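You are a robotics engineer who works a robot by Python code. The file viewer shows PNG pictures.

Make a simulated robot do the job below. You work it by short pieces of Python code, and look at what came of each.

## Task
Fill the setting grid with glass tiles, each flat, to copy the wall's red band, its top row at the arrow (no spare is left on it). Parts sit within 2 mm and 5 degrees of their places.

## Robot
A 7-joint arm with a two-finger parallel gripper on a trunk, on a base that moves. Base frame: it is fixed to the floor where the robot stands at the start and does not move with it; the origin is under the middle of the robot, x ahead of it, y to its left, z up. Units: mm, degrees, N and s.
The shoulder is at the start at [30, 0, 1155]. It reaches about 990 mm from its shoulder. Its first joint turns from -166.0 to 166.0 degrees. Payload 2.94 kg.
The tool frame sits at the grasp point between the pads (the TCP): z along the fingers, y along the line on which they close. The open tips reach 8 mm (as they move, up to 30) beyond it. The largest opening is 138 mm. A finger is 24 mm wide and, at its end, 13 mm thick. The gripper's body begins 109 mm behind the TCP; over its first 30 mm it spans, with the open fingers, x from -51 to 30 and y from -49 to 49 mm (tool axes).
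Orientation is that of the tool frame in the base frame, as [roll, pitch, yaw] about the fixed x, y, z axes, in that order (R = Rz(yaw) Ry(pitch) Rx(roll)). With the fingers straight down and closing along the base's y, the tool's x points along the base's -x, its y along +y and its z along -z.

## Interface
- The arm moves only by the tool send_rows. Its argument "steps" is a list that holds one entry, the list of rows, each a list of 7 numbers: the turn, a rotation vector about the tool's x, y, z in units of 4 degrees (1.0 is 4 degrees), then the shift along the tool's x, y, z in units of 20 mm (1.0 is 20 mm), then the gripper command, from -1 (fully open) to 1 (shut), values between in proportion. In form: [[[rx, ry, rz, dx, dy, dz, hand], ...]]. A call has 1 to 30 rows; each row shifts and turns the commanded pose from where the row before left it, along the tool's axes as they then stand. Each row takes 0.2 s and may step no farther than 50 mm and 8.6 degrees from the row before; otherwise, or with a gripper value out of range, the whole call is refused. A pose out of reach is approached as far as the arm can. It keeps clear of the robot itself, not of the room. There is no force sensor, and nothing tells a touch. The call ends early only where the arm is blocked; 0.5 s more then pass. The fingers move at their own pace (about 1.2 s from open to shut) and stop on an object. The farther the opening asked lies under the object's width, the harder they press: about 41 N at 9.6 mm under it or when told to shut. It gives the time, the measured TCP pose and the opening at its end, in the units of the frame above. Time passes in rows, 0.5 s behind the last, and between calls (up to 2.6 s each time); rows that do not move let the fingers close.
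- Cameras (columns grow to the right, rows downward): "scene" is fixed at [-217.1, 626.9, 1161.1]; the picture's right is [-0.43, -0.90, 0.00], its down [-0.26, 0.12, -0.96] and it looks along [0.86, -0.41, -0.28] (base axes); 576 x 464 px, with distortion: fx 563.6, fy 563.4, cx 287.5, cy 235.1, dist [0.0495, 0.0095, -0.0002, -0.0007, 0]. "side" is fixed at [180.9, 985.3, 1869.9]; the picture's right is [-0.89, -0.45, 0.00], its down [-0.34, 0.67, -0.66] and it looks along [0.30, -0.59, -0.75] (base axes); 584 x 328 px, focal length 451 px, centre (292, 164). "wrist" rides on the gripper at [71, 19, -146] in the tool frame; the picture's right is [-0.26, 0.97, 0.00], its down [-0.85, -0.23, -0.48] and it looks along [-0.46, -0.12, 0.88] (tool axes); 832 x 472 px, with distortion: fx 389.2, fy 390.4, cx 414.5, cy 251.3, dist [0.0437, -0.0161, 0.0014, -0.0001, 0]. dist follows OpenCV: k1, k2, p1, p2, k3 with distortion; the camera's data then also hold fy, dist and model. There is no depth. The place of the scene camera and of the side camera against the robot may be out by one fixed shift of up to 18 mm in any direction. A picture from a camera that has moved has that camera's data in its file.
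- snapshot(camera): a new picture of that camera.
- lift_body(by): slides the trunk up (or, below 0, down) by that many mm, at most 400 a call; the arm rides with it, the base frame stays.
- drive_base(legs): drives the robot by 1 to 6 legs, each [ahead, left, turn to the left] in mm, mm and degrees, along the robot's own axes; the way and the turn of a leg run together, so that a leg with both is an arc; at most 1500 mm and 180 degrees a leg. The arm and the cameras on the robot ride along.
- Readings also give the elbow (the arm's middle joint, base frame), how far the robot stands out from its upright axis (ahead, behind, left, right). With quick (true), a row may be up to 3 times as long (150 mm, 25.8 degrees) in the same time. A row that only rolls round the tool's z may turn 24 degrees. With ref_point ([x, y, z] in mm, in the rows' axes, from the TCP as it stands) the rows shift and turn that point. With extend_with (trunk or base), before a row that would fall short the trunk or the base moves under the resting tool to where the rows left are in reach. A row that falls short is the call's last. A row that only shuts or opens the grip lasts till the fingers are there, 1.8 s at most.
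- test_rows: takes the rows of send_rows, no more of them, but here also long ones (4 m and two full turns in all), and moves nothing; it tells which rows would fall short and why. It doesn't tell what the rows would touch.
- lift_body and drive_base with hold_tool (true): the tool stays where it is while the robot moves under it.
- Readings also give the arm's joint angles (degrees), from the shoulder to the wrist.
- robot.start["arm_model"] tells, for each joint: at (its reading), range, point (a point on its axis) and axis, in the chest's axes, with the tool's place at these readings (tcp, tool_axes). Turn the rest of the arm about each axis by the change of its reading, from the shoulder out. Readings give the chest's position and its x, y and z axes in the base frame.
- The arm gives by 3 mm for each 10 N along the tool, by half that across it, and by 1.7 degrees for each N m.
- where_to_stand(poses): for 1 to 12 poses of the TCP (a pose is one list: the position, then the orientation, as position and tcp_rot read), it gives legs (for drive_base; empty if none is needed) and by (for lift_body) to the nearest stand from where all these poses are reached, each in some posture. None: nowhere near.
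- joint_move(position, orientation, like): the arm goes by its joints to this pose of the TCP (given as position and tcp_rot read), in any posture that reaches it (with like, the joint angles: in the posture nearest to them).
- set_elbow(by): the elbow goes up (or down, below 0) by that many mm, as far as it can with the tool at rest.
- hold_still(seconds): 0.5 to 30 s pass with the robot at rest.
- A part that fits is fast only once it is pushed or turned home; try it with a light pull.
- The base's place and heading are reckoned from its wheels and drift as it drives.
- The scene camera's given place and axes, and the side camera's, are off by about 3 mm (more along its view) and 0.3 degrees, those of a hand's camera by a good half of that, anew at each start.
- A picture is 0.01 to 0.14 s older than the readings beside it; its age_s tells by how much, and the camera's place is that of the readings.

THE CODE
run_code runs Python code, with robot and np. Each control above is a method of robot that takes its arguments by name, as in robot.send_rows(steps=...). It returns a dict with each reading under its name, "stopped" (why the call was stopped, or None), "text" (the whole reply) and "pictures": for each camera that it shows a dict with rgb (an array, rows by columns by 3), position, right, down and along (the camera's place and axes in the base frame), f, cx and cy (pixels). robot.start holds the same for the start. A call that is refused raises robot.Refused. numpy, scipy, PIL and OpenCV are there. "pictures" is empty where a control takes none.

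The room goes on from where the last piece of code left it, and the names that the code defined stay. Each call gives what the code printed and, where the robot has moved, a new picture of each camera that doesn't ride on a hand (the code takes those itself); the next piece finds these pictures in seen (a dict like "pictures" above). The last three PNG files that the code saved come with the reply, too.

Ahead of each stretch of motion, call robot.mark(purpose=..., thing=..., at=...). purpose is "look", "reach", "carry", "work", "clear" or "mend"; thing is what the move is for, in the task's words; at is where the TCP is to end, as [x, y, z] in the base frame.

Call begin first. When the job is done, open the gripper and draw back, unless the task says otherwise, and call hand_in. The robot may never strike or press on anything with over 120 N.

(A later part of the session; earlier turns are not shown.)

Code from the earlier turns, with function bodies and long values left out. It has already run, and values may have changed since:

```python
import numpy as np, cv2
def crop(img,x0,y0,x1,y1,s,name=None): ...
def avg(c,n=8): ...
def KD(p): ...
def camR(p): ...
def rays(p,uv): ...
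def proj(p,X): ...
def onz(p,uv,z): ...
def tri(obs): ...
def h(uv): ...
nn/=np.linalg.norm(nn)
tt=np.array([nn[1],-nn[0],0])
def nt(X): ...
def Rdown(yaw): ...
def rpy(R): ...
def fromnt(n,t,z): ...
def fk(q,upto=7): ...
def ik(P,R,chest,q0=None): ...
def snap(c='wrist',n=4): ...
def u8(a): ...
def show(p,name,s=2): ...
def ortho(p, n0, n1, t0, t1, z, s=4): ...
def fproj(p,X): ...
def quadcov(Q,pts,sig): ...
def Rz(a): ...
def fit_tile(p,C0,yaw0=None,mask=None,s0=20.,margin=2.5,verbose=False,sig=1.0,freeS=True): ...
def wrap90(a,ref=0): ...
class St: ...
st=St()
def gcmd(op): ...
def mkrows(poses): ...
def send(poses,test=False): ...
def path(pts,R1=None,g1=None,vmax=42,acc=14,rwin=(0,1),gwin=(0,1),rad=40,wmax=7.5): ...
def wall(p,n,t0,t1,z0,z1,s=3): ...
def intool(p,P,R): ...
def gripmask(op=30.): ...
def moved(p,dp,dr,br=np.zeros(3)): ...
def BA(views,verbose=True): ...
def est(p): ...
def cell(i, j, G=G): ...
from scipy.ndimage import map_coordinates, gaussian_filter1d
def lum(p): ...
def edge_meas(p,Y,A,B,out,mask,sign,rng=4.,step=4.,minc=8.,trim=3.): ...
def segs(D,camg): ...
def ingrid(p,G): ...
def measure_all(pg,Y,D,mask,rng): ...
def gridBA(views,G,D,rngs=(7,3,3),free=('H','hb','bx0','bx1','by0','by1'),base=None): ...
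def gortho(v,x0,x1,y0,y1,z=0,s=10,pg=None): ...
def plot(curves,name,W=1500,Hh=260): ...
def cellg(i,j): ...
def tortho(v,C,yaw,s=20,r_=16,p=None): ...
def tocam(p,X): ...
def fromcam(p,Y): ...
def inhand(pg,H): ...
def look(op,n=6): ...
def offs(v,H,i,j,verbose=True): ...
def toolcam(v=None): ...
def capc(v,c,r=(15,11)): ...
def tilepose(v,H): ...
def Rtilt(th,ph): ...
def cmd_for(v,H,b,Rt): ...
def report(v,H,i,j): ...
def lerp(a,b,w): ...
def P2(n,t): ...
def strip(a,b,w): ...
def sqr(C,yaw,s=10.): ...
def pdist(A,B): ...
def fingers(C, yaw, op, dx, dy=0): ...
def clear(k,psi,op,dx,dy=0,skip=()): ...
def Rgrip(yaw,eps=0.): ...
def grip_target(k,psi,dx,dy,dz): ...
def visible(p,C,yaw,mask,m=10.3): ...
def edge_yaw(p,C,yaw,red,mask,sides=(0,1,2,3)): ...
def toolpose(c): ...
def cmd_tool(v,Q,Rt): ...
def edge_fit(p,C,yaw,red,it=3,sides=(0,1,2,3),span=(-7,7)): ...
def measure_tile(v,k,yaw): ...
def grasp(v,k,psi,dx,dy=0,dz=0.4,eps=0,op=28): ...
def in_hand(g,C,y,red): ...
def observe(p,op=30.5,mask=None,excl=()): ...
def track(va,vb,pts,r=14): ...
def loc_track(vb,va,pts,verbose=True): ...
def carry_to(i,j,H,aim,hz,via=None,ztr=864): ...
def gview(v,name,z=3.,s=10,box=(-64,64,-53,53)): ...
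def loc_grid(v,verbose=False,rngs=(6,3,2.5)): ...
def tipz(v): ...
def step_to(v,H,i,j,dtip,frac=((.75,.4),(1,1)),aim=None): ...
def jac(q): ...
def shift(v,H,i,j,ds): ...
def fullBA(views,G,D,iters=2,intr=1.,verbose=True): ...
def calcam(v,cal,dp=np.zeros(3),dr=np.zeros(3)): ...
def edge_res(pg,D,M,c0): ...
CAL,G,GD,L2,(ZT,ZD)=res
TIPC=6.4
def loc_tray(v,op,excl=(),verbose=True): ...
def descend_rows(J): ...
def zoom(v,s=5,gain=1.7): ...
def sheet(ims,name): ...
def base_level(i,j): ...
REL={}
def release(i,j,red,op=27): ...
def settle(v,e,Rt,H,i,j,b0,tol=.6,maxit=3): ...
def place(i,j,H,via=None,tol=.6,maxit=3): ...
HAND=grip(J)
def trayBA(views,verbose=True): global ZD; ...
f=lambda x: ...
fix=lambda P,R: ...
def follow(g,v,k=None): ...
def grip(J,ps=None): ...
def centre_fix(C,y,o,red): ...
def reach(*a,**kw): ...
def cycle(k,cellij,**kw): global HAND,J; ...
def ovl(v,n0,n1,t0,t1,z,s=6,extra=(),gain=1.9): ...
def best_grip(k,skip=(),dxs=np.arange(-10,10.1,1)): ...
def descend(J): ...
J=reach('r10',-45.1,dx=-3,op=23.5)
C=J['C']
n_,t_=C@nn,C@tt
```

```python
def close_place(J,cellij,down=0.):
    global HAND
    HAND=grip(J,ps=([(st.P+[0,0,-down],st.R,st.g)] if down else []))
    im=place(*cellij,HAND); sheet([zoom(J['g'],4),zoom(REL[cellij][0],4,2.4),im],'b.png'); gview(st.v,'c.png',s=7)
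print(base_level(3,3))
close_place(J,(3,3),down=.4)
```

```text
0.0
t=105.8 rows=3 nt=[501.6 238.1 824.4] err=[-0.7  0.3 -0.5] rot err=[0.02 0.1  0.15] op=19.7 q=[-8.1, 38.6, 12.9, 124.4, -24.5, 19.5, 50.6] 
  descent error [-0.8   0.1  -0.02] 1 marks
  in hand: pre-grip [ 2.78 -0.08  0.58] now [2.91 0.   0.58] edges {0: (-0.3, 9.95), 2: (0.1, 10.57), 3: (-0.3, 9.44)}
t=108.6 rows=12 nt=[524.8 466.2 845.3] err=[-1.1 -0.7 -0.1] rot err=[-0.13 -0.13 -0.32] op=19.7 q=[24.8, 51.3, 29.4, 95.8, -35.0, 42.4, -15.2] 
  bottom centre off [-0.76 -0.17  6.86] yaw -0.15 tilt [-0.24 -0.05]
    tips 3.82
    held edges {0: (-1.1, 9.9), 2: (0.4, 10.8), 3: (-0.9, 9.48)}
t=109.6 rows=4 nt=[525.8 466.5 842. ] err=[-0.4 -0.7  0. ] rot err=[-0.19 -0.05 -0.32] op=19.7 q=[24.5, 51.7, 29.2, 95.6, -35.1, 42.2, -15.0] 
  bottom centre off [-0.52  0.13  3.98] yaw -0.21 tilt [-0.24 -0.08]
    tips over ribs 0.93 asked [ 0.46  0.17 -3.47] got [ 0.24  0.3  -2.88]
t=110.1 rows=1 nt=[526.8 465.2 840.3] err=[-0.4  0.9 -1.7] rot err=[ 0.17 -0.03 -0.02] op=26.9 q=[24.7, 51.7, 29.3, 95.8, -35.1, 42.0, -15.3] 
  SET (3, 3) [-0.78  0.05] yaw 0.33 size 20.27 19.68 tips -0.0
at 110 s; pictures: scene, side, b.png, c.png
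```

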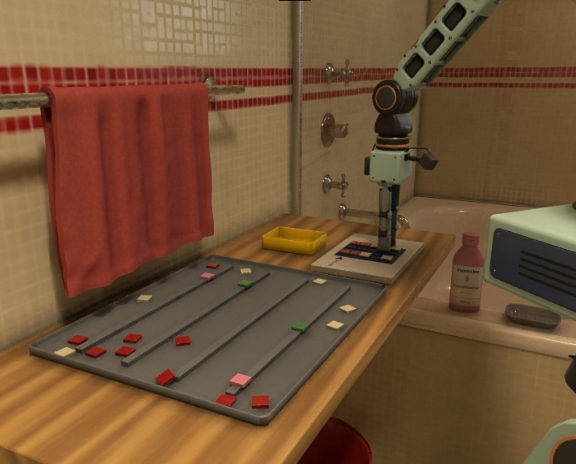

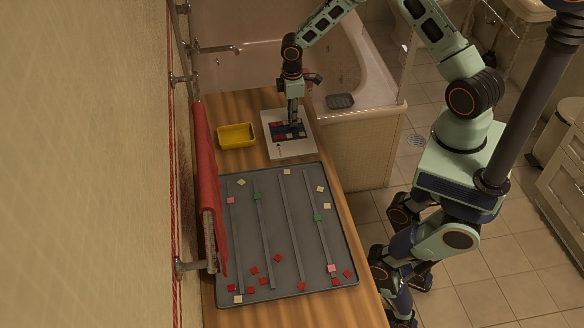

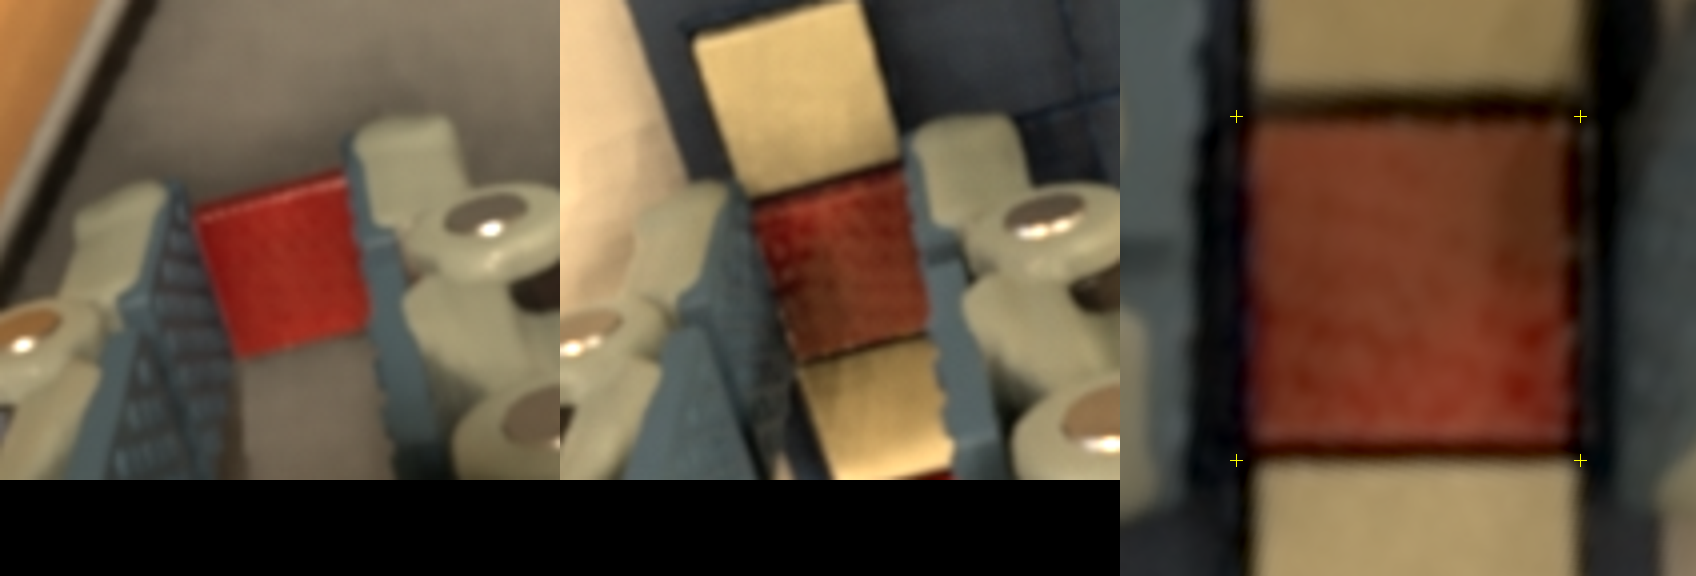

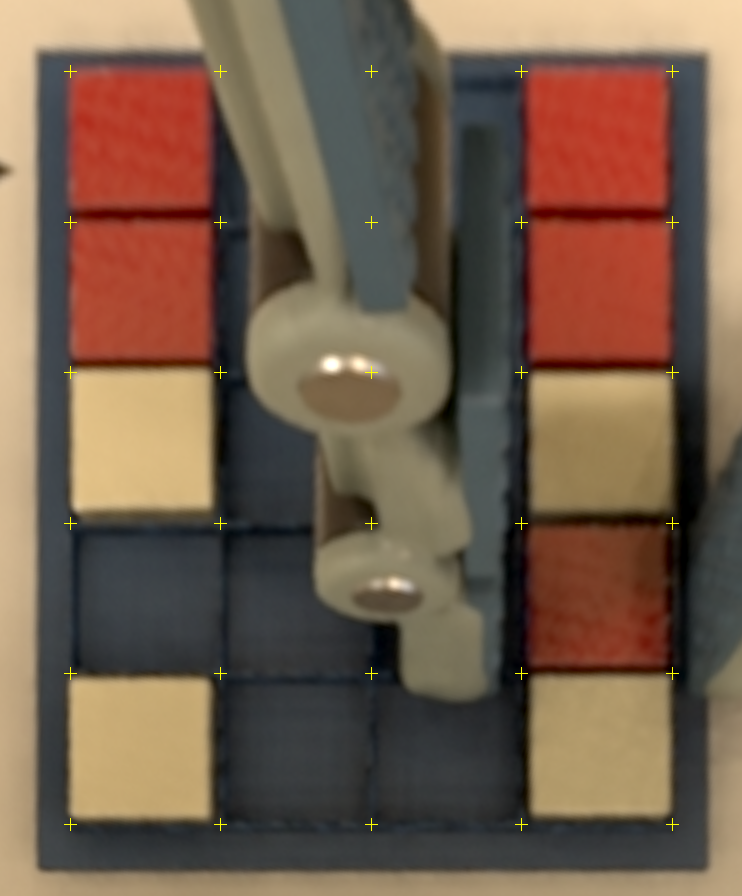

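```python
print(base_level(4,2))
cycle('c5',(4,2),psi=-29.3,dx=0,op=27); gview(st.v,'c.png',s=7)
```

```text
2.0
c5 clearance (4.2, 'rimN', 567.4)
t=112.9 rows=12 nt=[503.6 169.3 830.9] err=[ 0.4 -0.2 -2.4] rot err=[ 0.02 -0.1   0.12] op=26.9 q=[-15.2, 36.6, 16.4, 127.6, -30.5, 19.3, 48.4] 
  tray fit: d [ 0.42 -0.48  0.29 -0.03  0.04  0.07] cam-cmd [-0.55  0.   -1.13] {'c4': [-0.7, 0.2], 'c8': [0.8, -0.4]}
  c5: moved [-0.04 -0.03] size 19.75 x 19.60 yaw map -29.30 now -29.12 [-29.1, -29.4, -29.4, -28.7]
  tool now [0.03 0.71 7.46]
ZD 804.44 slope [-0.13  0.66] cost 55.0 61
  c5: moved [-0.05 -0.01] size 19.73 x 19.58 yaw map -29.30 now -29.03 [-29.0, -29.3, -29.3, -28.6]
  tool after map update [0.11 0.68 7.24]
t=114.3 rows=5 nt=[503.6 168.5 823.9] err=[-0.1  1.1 -1.6] rot err=[ 0.02 -0.1   0.12] op=19.8 q=[-16.0, 37.6, 15.4, 127.4, -30.9, 18.3, 48.9] 
  descent error [-0.53  0.38  0.19] 2 marks
  in hand: pre-grip [ 0.25 -0.45  0.28] now [0.23 0.   0.28] edges {0: (-0.6, 9.87), 2: (-0.3, 9.91), 3: (-0.1, 9.42)}
t=117.1 rows=11 nt=[507.4 444.5 845.6] err=[-0.3  0.1 -2.1] rot err=[ 0.1  -0.02  0.28] op=19.8 q=[26.1, 48.5, 30.0, 102.2, -35.8, 39.2, -13.5] 
  bottom centre off [-0.28 -0.08  8.65] yaw 0.19 tilt [-0.1   0.21]
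    tips 3.84
    held edges {0: (-0.3, 10.2), 2: (-0.4, 11.0), 3: (0.5, 9.0)}
t=118.1 rows=4 nt=[507.1 444.9 844.1] err=[-0.2 -0.5 -0.1] rot err=[0.18 0.05 0.28] op=19.8 q=[26.0, 48.8, 29.7, 102.2, -35.9, 38.9, -13.4] 
  bottom centre off [-0.44 -0.2   5.41] yaw 0.23 tilt [-0.12  0.22]
    tips over ribs 2.61 asked [-0.02  0.08 -3.49] got [-0.16 -0.12 -3.23]
t=118.7 rows=1 nt=[507.1 444.9 844. ] err=[-0.2 -0.5 -0.2] rot err=[0.18 0.05 0.28] op=26.9 q=[26.0, 48.8, 29.7, 102.2, -35.9, 38.9, -13.4] 
  SET (4, 2) [-0.46  0.17] yaw 0.33 size 20.09 19.5 tips 2.56
at 119 s; pictures: scene, side, a.png, b.png, c.png
```

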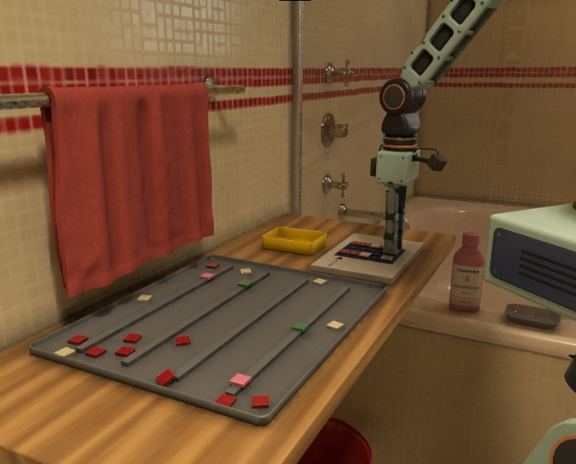

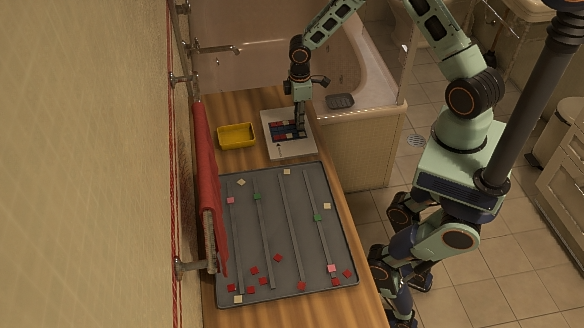

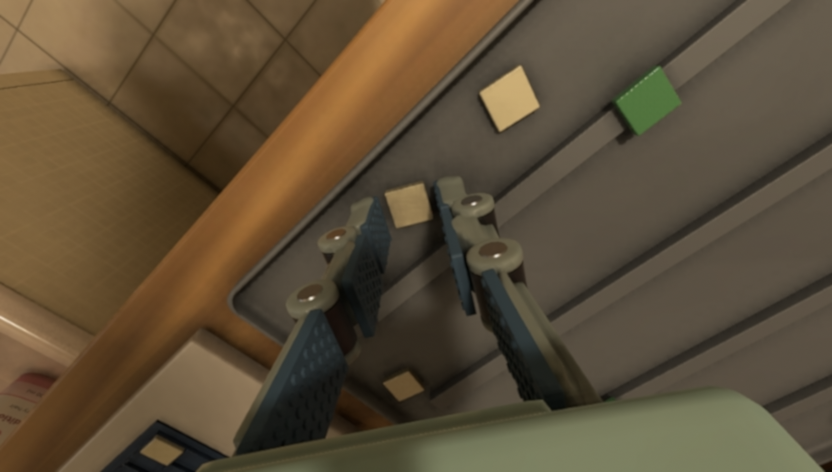

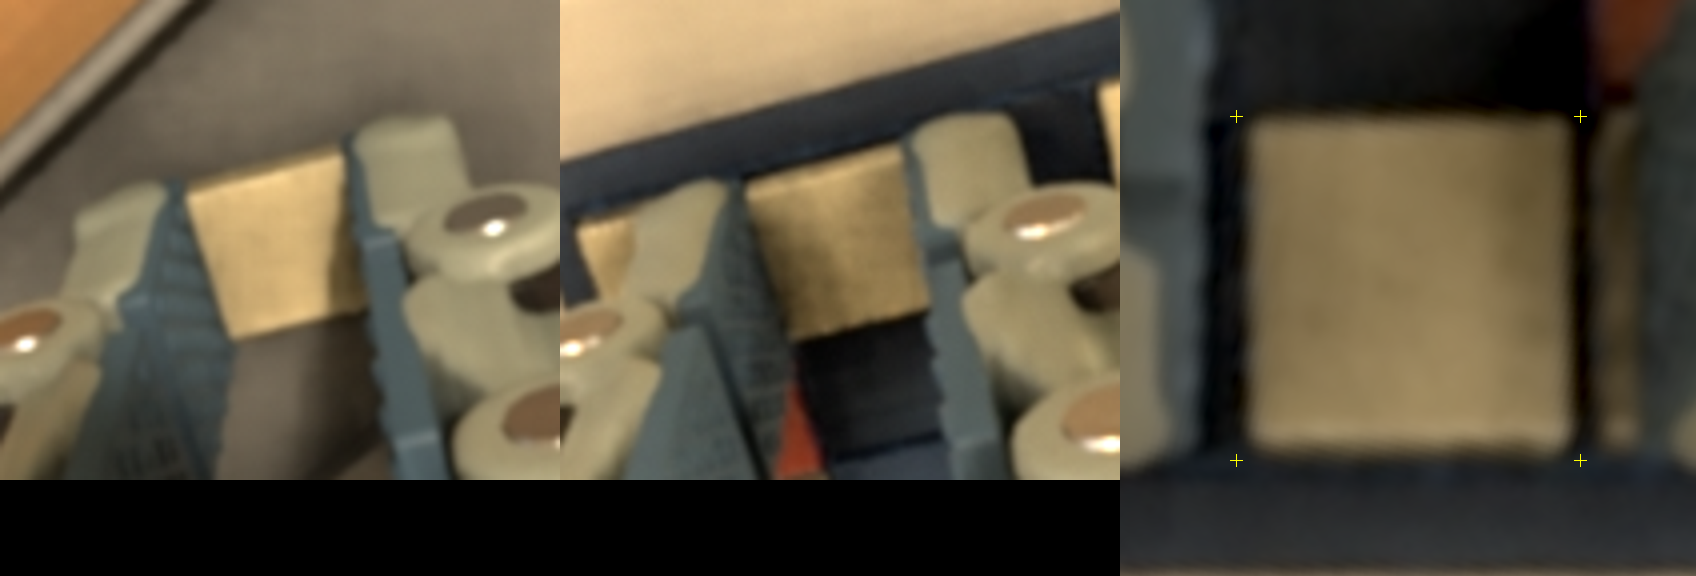

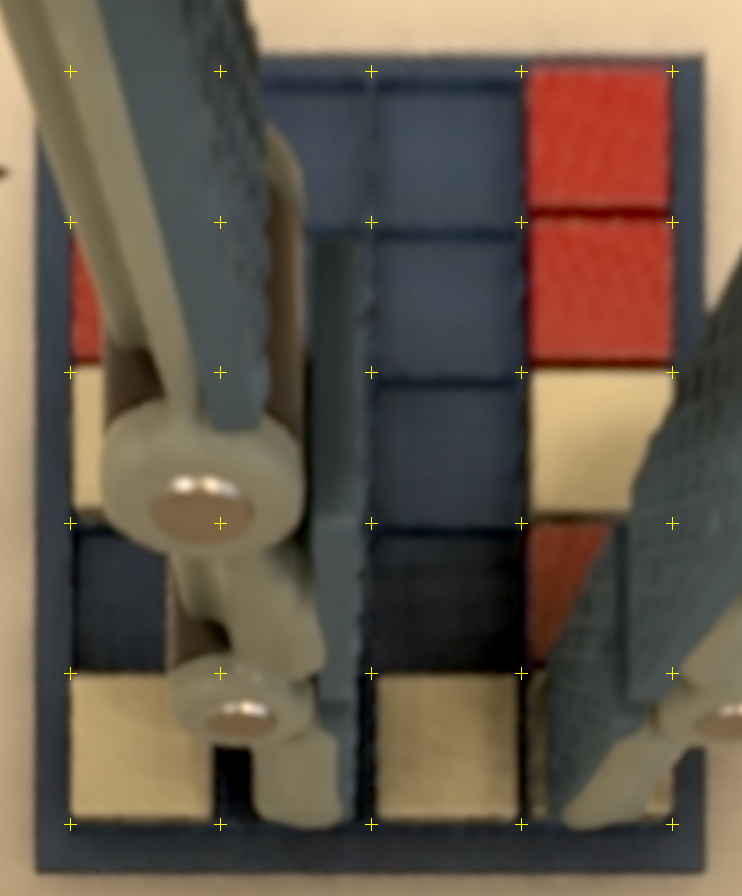

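```python
cycle('c4',(2,2),psi=-11.5,dx=0,op=28); gview(st.v,'c.png',s=7)
```

```text
c4 clearance (4.9, 'rimN', 556.6)
t=121.7 rows=13 nt=[498.1 102.2 832.5] err=[-1.1  0.1 -0.9] rot err=[0.04 0.36 0.12] op=26.9 q=[-21.1, 36.9, 21.1, 128.9, -37.7, 20.3, 47.4] 
  tray fit: d [ 0.26 -0.46  0.2  -0.1   0.01 -0.04] cam-cmd [-0.2  -0.38 -0.46] {'r5': [-0.3, -0.1]}
  c4: moved [-0.24 -0.49] size 19.64 x 19.68 yaw map -11.51 now -11.80 [-12.3, -9.9, -11.7, -11.7]
  tool now [-0.7   0.81  7.69]
ZD 804.48 slope [-0.19  1.  ] cost 49.6 57
  c4: moved [-0.34 -0.43] size 19.63 x 19.67 yaw map -11.51 now -11.80 [-12.3, -9.9, -11.7, -11.7]
  tool after map update [-0.66  0.8   7.59]
t=123.0 rows=5 nt=[500.  103.7 824.5] err=[ 0.3  0.6 -0.8] rot err=[0.05 0.36 0.07] op=19.4 q=[-22.0, 38.0, 19.8, 128.6, -38.2, 19.3, 48.2] 
  descent error [0.4  0.21 0.18] 1 marks
  in hand: pre-grip [-0.45 -0.31  0.41] now [-0.38 -0.    0.41] edges {0: (-1.2, 9.91), 2: (0.2, 9.76), 3: (0.6, 9.23)}
t=126.1 rows=13 nt=[549.6 445.7 847.4] err=[-1.3 -1.2 -0.7] rot err=[-0.14 -0.02 -0.12] op=19.4 q=[21.8, 52.1, 30.5, 94.2, -35.5, 44.0, -11.8] 
  bottom centre off [-1.1  -0.09  9.66] yaw -0.15 tilt [-0.11 -0.06]
    tips 4.71
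    held edges {0: (-0.2, 10.09), 2: (-1.1, 10.81), 3: (4.2, 8.92)}
t=127.1 rows=4 nt=[551.3 445.  842.3] err=[-0.9 -0.2 -1.4] rot err=[-0.14 -0.02 -0.22] op=19.4 q=[21.6, 52.6, 30.3, 93.9, -35.6, 43.7, -11.7] 
  bottom centre off [-0.3  -0.35  5.71] yaw -0.17 tilt [-0.09 -0.06]
    tips over ribs 2.76 asked [ 0.8   0.09 -4.36] got [ 0.8  -0.26 -3.95]
t=127.7 rows=1 nt=[551.4 445.1 842.3] err=[-0.8 -0.2 -1.4] rot err=[-0.14 -0.02 -0.22] op=26.6 q=[21.6, 52.6, 30.3, 93.9, -35.6, 43.7, -11.7] 
  SET (2, 2) [ 0.06 -0.11] yaw 0.55 size 19.96 19.55 tips 2.77
at 128 s; pictures: scene, side, a.png, b.png, c.png
```

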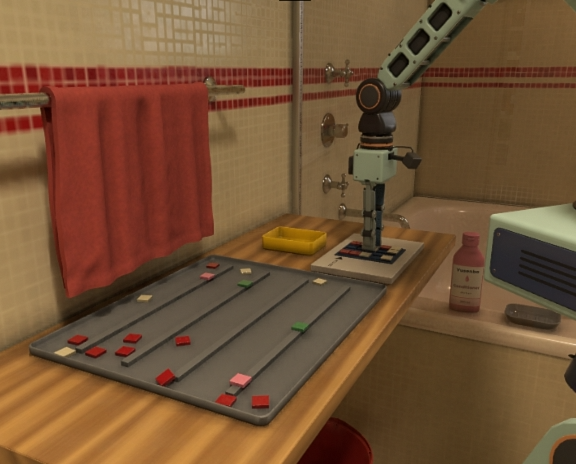

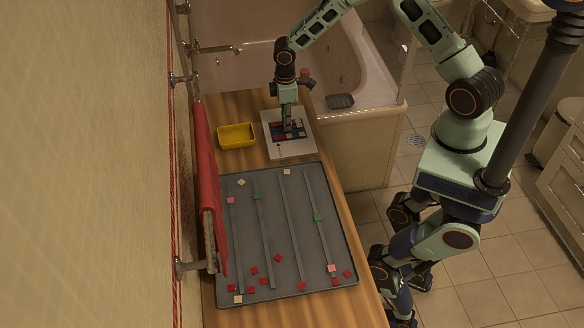

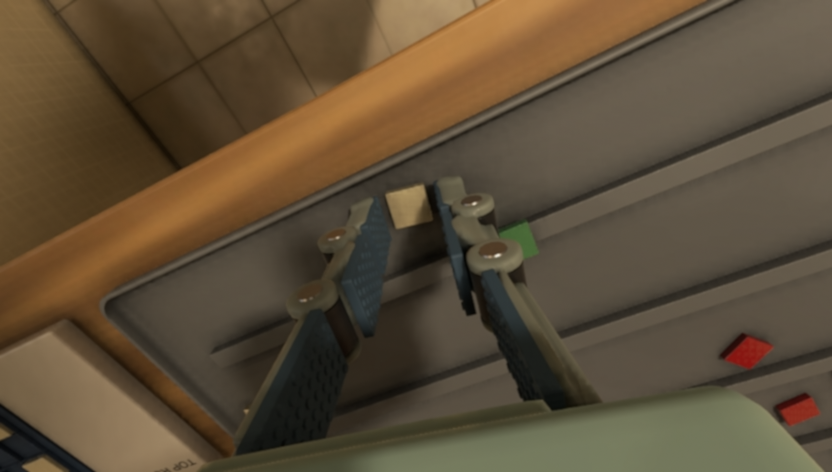

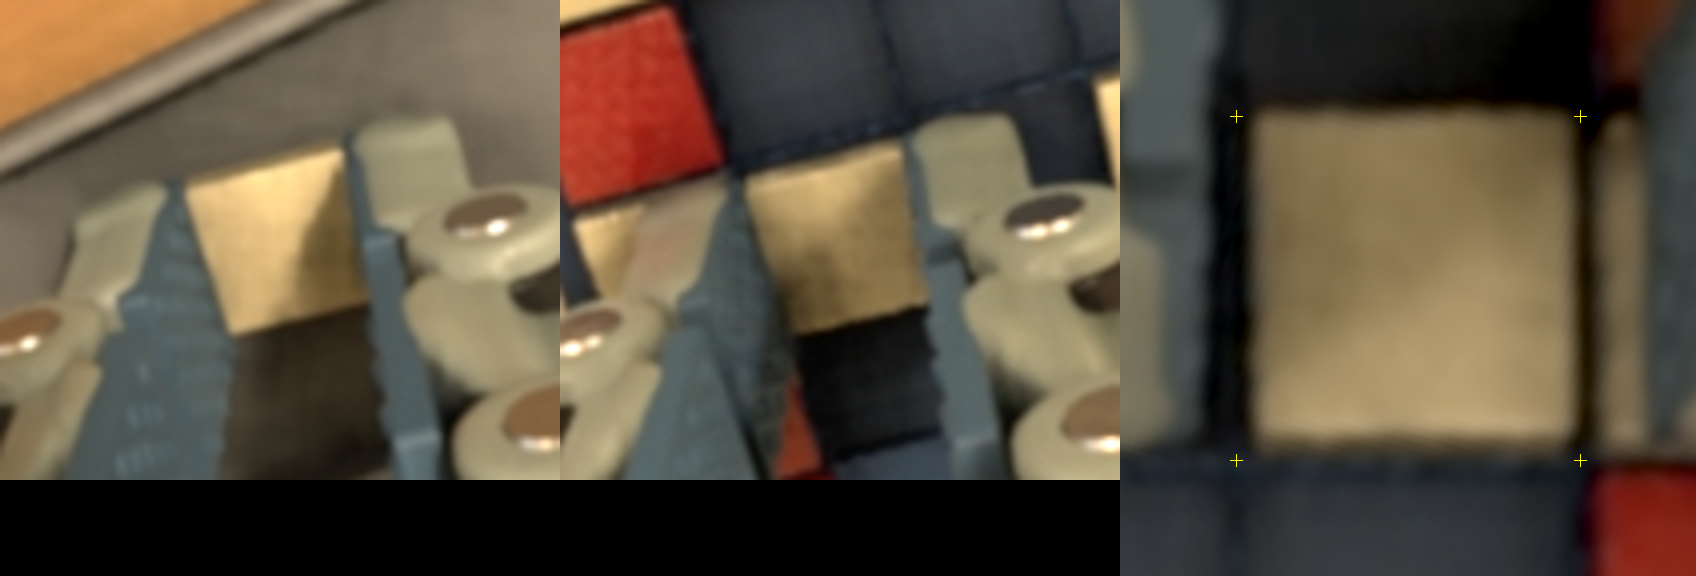

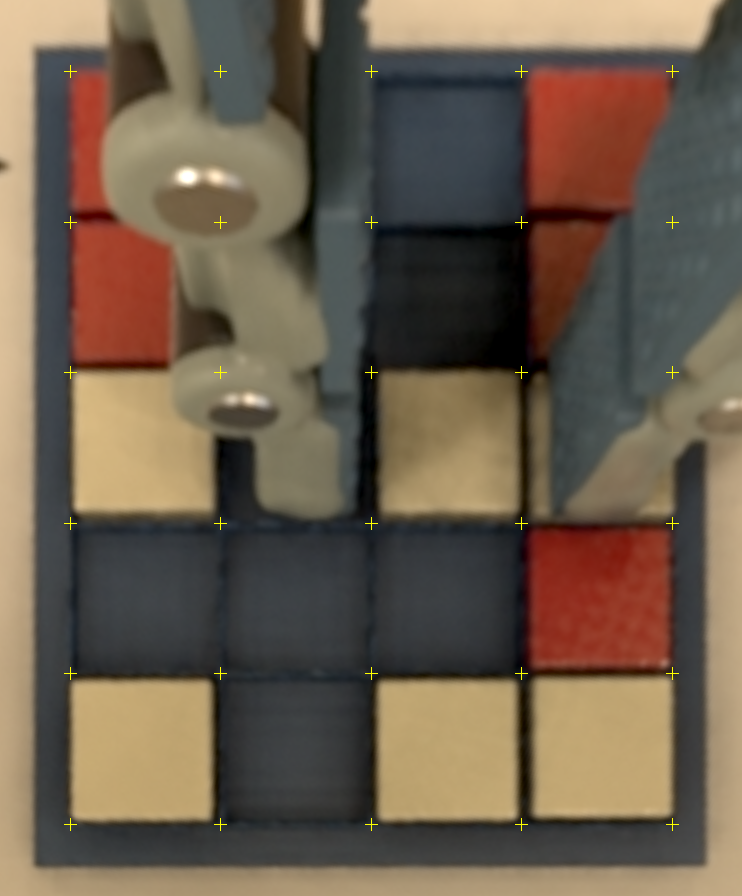

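```python
def chk(J,z=2,dx=None,op=None):
    C=J['C']; n_,t_=C@nn,C@tt; show(J['v'],'a.png',1)
    ovl(J['v'],n_-45,n_+55,t_-50,t_+50,ZT+z,s=8,extra=fingers(C,J['y'],J['op'] if op is None else op,J['dx'] if dx is None else dx,J['dy'])).save('b.png')
J=reach('r1',28.7,dx=3,op=24.5); chk(J)
```

```text
r1 clearance (2.0, 'rimN', 570.5)
t=131.9 rows=18 nt=[ 507.5 -121.8  832.8] err=[ 1.4  0.5 -0.8] rot err=[-0.11  0.26 -0.08] op=25.0 q=[-43.1, 46.2, 33.7, 114.2, -45.8, 33.7, 41.6] 
  tray fit: d [-0.26  0.13  1.44  0.    0.    0.  ] cam-cmd [ 0.81 -0.4  -0.53] 
  r1: moved [-0.22  0.44] size 19.73 x 19.74 yaw map 28.70 now 28.18 [28.4, 29.5, 28.3, 27.8]
  tool now [ 2.91 -1.04  7.78]
ZD 805.02 slope [-0.33  0.67] cost 41.2 47
  r1: moved [-0.44  0.39] size 19.71 x 19.73 yaw map 28.70 now 28.19 [28.4, 29.6, 28.3, 27.8]
  tool after map update [ 2.97 -1.06  7.63]
at 132 s; pictures: scene, side, a.png, b.png
```

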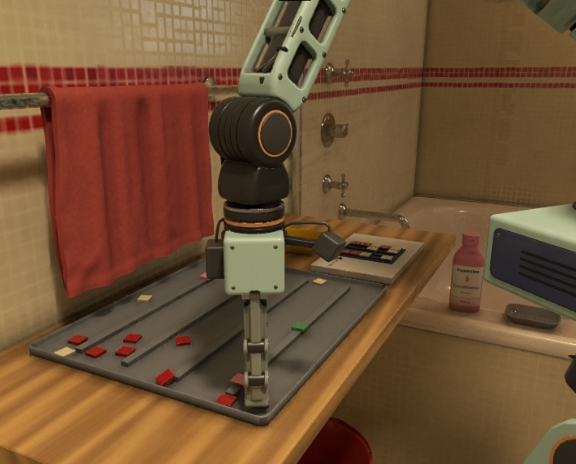

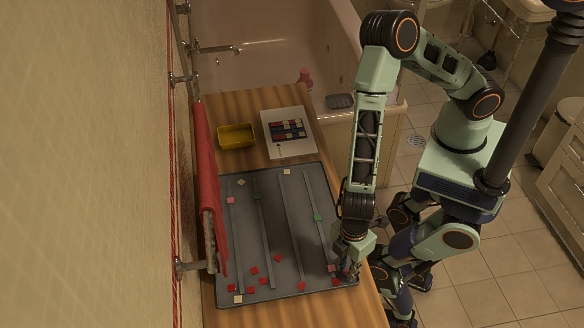

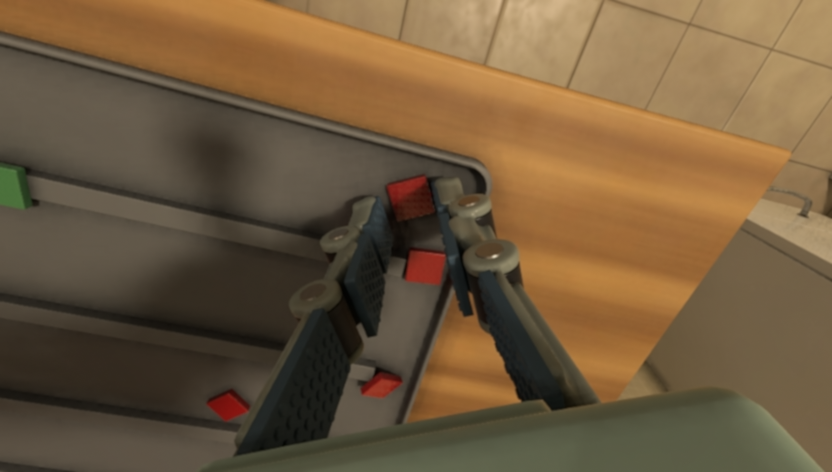

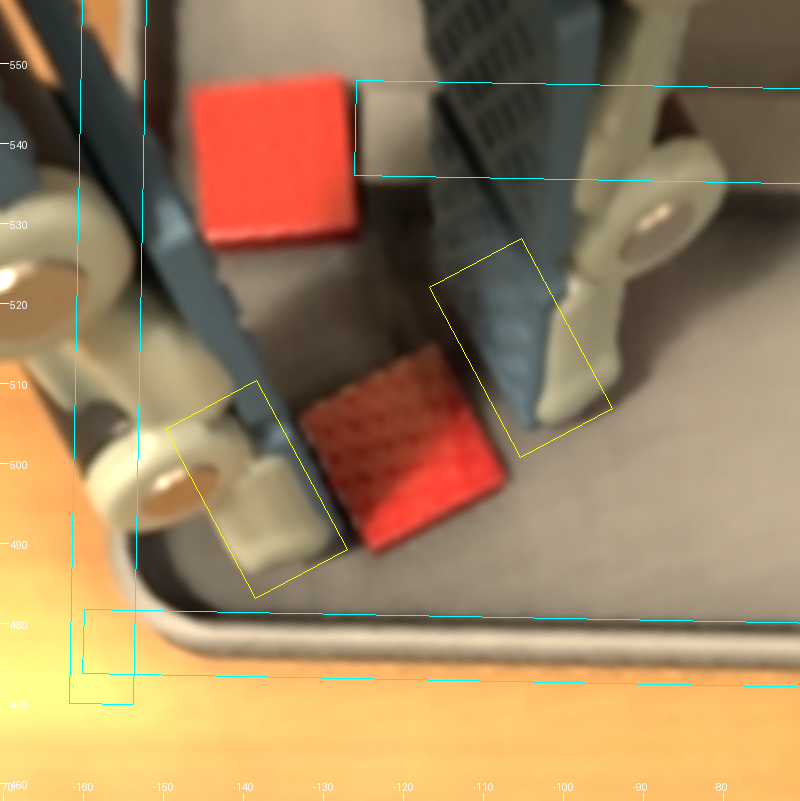

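```python
J['dy']=-.5; J['dx']=2.5
d=descend(J); zoom(J['pre'],5).save('a.png')
C2,y2,o=edge_fit(est(J['pre']),J['C'],J['y'],True); print((Rz(y2).T@(C2-J['C'])).round(2),{i:round(a[2],2) for i,a in o.items()})
```

```text
t=132.7 rows=3 nt=[ 505.5 -121.7  825.4] err=[ 0.6 -0.6 -0.1] rot err=[-0.05  0.13  0.01] op=25.0 q=[-43.9, 47.0, 32.6, 114.1, -46.5, 32.7, 42.6] 
  descent error [0. 0. 0.] 0 marks
  tool at tile [ 2.58  0.14 -0.59] wanted 2.5 -0.5 -0.55
[-0.76  1.48  0.  ] {0: 9.84, 1: 9.88, 2: 9.84, 3: 9.85}
at 133 s; pictures: scene, side, a.png
```

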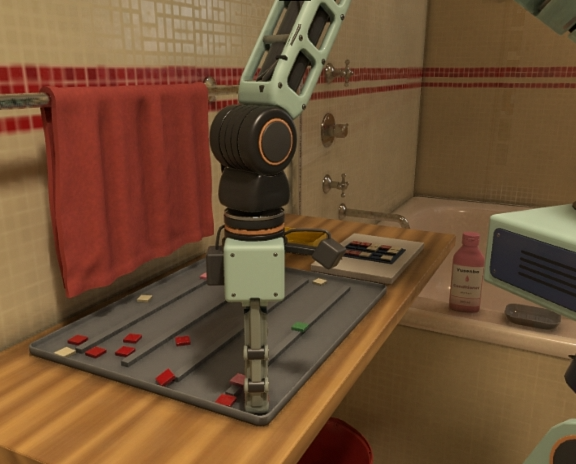

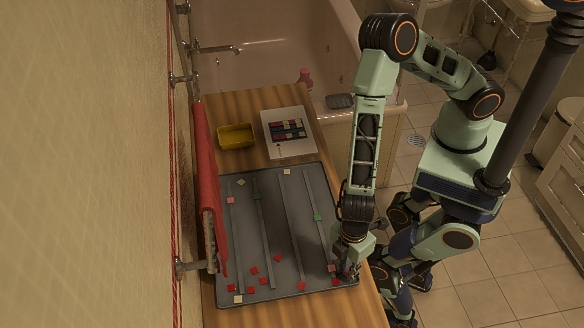

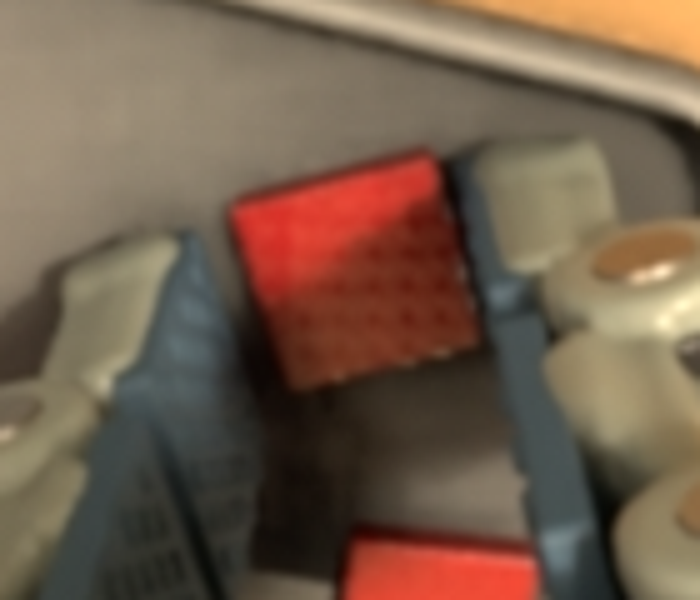

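```python
close_place(J,(0,2),down=.25)
```

```text
t=133.7 rows=3 nt=[ 505.3 -122.2  825.4] err=[ 0.1 -0.4  0.2] rot err=[-0.05  0.13  0.01] op=19.7 q=[-44.0, 47.0, 32.6, 114.1, -46.4, 32.7, 42.6] 
  descent error [0. 0. 0.] 0 marks
  in hand: pre-grip [-2.88  0.02  0.7 ] now [-2.96  0.    0.7 ] edges {0: (-2.3, 9.43), 2: (0.7, 10.47), 3: (-2.0, 9.24)}
t=137.6 rows=18 nt=[594.9 446.9 845.4] err=[-1.3 -2.1 -2.4] rot err=[-0.21 -0.13  0.08] op=19.7 q=[17.9, 56.6, 31.5, 84.9, -35.6, 48.8, -11.4] 
  bottom centre off [-0.93 -2.04  9.39] yaw 0.17 tilt [-0.15 -0.26]
    tips 4.23
    held edges {0: (0.9, 9.41), 2: (-0.0, 11.13), 3: (-0.4, 9.12)}
t=138.6 rows=4 nt=[597.6 445.3 841.6] err=[ 0.5 -1.2 -2.3] rot err=[-0.08  0.36  0.08] op=19.7 q=[17.6, 57.2, 31.5, 84.4, -35.4, 49.1, -11.4] 
  bottom centre off [0.54 1.16 5.52] yaw 0.19 tilt [-0.34  0.16]
    tips over ribs 2.18 asked [ 0.63  2.04 -3.88] got [ 1.47  3.2  -3.87]
t=139.2 rows=3 nt=[597.7 445.3 842. ] err=[ 0.6 -0.1 -1.9] rot err=[-0.15  0.3   0.08] op=19.7 q=[17.7, 57.1, 31.5, 84.5, -35.5, 49.0, -11.5] 
  bottom centre off [-0.34  0.45  5.77] yaw 0.18 tilt [-0.27  0.13]
    tips over ribs 2.45 asked [-0.67 -0.93  0.  ] got [-0.88 -0.71  0.25]
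t=139.8 rows=1 nt=[597.7 445.3 842.1] err=[ 0.6 -0.1 -1.8] rot err=[-0.15  0.3   0.08] op=26.8 q=[17.7, 57.1, 31.5, 84.5, -35.5, 49.0, -11.5] 
  SET (0, 2) [-0.38 -1.86] yaw -1.59 size 20.63 23.13 tips 2.65
at 140 s; pictures: scene, side, b.png, c.png
```

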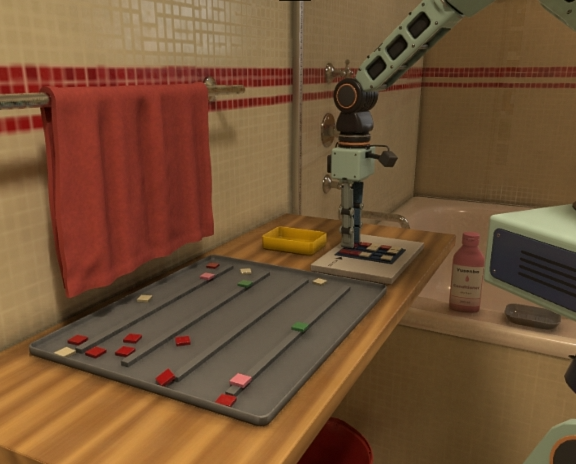

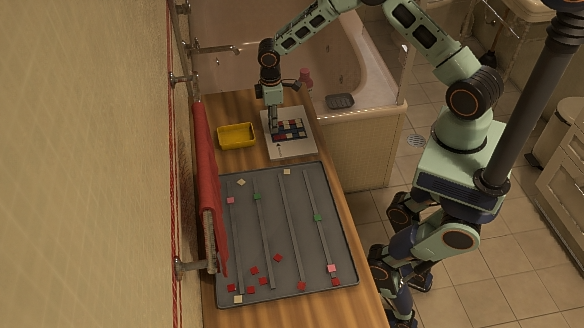

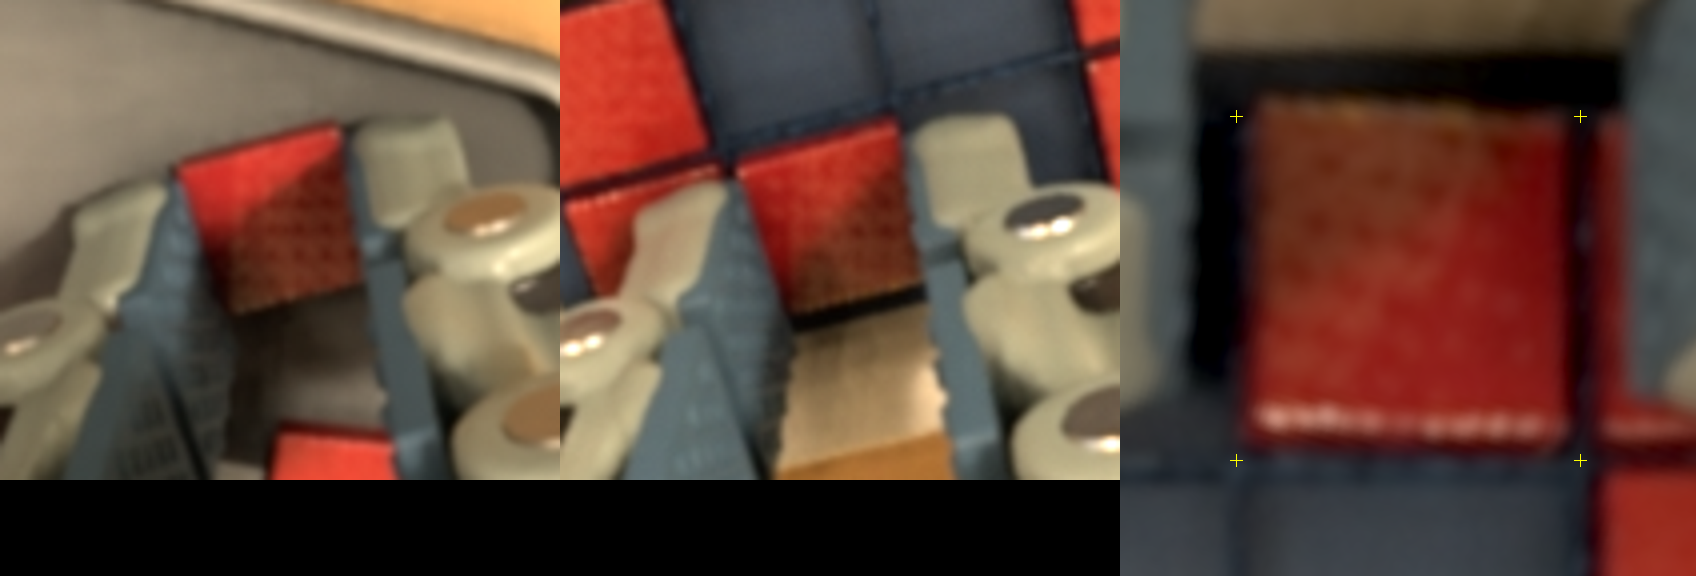

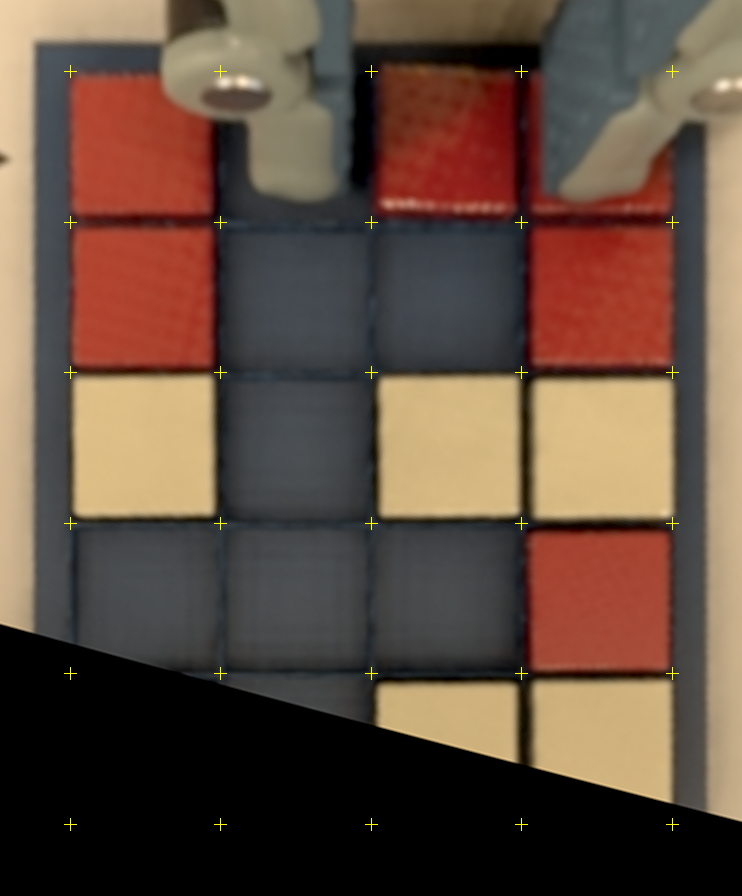

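```python
v=look(27,24); q=dict(v); q.update(loc_grid(v,True)); st.v=v
c=cellg(0,2)
im1=gview(v,None,z=4.7,s=24,box=(c[0]-16,c[0]+16,c[1]-18,c[1]+16))
sheet([im1,zoom(v,6,2.2)],'a.png')
print('cam in grid',v['pg']['position'].round(1))
def edges2(v,i,j,z=4.7):
    q=dict(v); q.update(v['pg']); img=v['rgb'].astype(float); out={}
    ch=img[...,0]
    for s_ in range(4):
        nr=Rz(90*s_)[:,0]; tg=Rz(90*s_)[:,1]; ss=np.arange(-7.5,7.6,1.); ds=np.arange(8,11.6,.05); C=cellg(i,j)+[0,0,z]
        uv=fproj(q,(C+ss[:,None,None]*tg+ds[None,:,None]*nr).reshape(-1,3)); pr=map_coordinates(ch,[uv[:,1],uv[:,0]],order=3,mode='nearest').reshape(len(ss),len(ds))
        g=-gaussian_filter1d(pr,4,axis=1,order=1); w=np.clip(g-.5*g.max(1)[:,None],0,None)+1e-9; e=(w*ds).sum(1)/w.sum(1); co=np.polyfit(ss,e,1)
        out[s_]=(round(-np.degrees(co[0]),1),round(co[1],2),round(np.std(e-np.polyval(co,ss)),2))
    return out
for ij in [(0,2),(1,3),(1,0),(0,0),(2,2),(2,3),(2,0),(3,3)]: print(ij,edges2(v,*ij))
```

```text
d [-1.67 -0.02 -0.33 -0.04  0.08  0.14] {'g+x': (8, 0.0, 0.1), 'g+y': (21, 0.0, 0.08), 'g-y': (24, -0.0, 0.07), 'b+x': (30, -0.02, 0.24), 'b+y': (21, -0.02, 0.1), 'b-y': (37, -0.03, 0.1)}
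cam in grid [-22.7   8.8 183.5]
(0, 2) {0: (-3.4, 10.65, 0.11), 1: (-0.8, 9.64, 0.1), 2: (-2.5, 9.63, 0.08), 3: (0.5, 9.38, 0.04)}
(1, 3) {0: (0.5, 9.47, 0.06), 1: (-0.2, 9.56, 0.03), 2: (0.1, 9.96, 0.03), 3: (-0.7, 10.13, 0.06)}
(1, 0) {0: (-0.1, 9.38, 0.04), 1: (-0.4, 9.95, 0.07), 2: (0.0, 10.01, 0.02), 3: (0.2, 9.66, 0.03)}
(0, 0) {0: (2.4, 9.83, 0.75), 1: (0.7, 10.19, 0.04), 2: (0.1, 10.04, 0.04), 3: (3.4, 9.26, 0.22)}
(2, 2) {0: (0.5, 9.91, 0.02), 1: (0.5, 9.68, 0.04), 2: (0.3, 9.85, 0.03), 3: (0.4, 10.09, 0.02)}
(2, 3) {0: (0.3, 9.53, 0.02), 1: (0.2, 9.39, 0.03), 2: (0.5, 10.08, 0.03), 3: (0.0, 10.31, 0.02)}
(2, 0) {0: (0.6, 9.91, 0.02), 1: (0.4, 9.94, 0.02), 2: (0.6, 9.77, 0.03), 3: (0.7, 9.86, 0.02)}
(3, 3) {0: (0.3, 9.41, 0.03), 1: (1.0, 9.8, 0.05), 2: (0.3, 10.07, 0.01), 3: (-0.3, 9.73, 0.04)}
at 140 s; pictures: a.png
```

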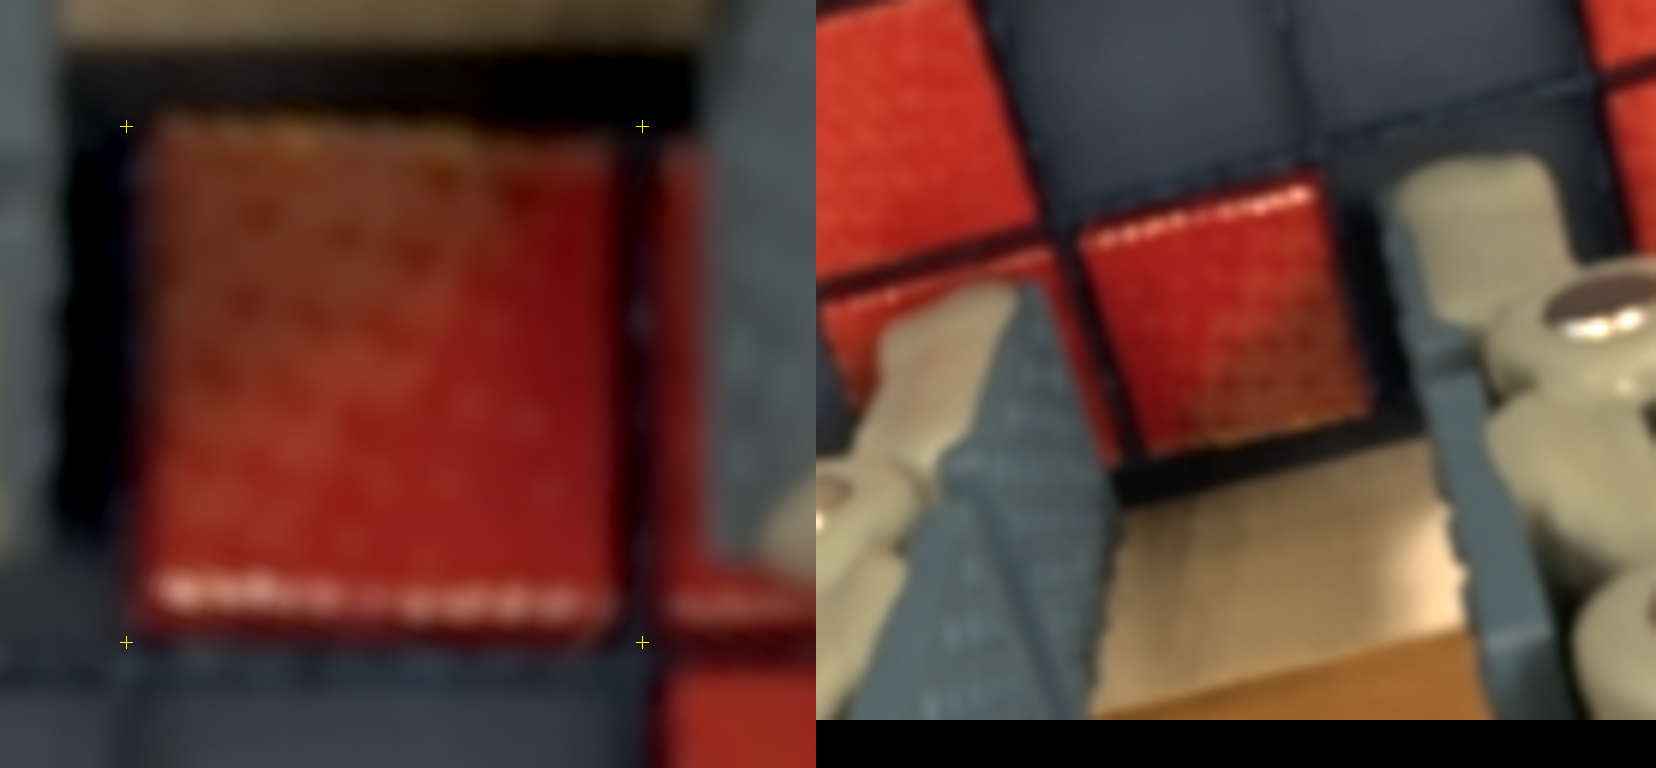

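```python
Q,Rt=toolpose(v['pg']); print('tool in cell',(Q-cellg(0,2)).round(2),'tips',round(tipz(v)-TIPC,2))
def nudge(i,j,d,red=True,n=2):
    a=st.P.copy(); Rg=Rz(G['yaw']); d=np.array(d,float)
    robot.mark(purpose='mend',thing=('red' if red else 'cream')+' tile resting on a rib of the setting grid',at=[float(x) for x in a+Rg@d])
    send([(a+Rg@d*w,st.R,st.g) for w in((.65,1) if n==2 else(.45,.8,1))]); v=look(st.op,12); loc_grid(v); st.v=v
    print('tool in cell',(toolpose(v['pg'])[0]-cellg(i,j)).round(2),'tips',round(tipz(v)-TIPC,2),edges2(v,i,j)); c=cellg(i,j)
    sheet([gview(v,None,z=4.7,s=24,box=(c[0]-16,c[0]+16,c[1]-18,c[1]+16)),zoom(v,6,2.2)],'a.png'); return v
v=nudge(0,2,[0,-4.5,0],n=3)
```

```text
tool in cell [2.67 0.47 9.25] tips 2.65
t=140.5 rows=3 nt=[596.  450.1 842.5] err=[-0.4 -1.3 -1.4] rot err=[ 0.13  0.26 -0.02] op=26.8 q=[18.0, 57.4, 31.5, 83.9, -35.4, 49.3, -12.0] 
tool in cell [ 2.2  -3.6   9.08] tips 2.46 {0: (-3.7, 10.59, 0.08), 1: (-3.2, 8.86, 0.14), 2: (-2.4, 9.64, 0.07), 3: (0.5, 9.39, 0.06)}
at 141 s; pictures: scene, side, a.png
```

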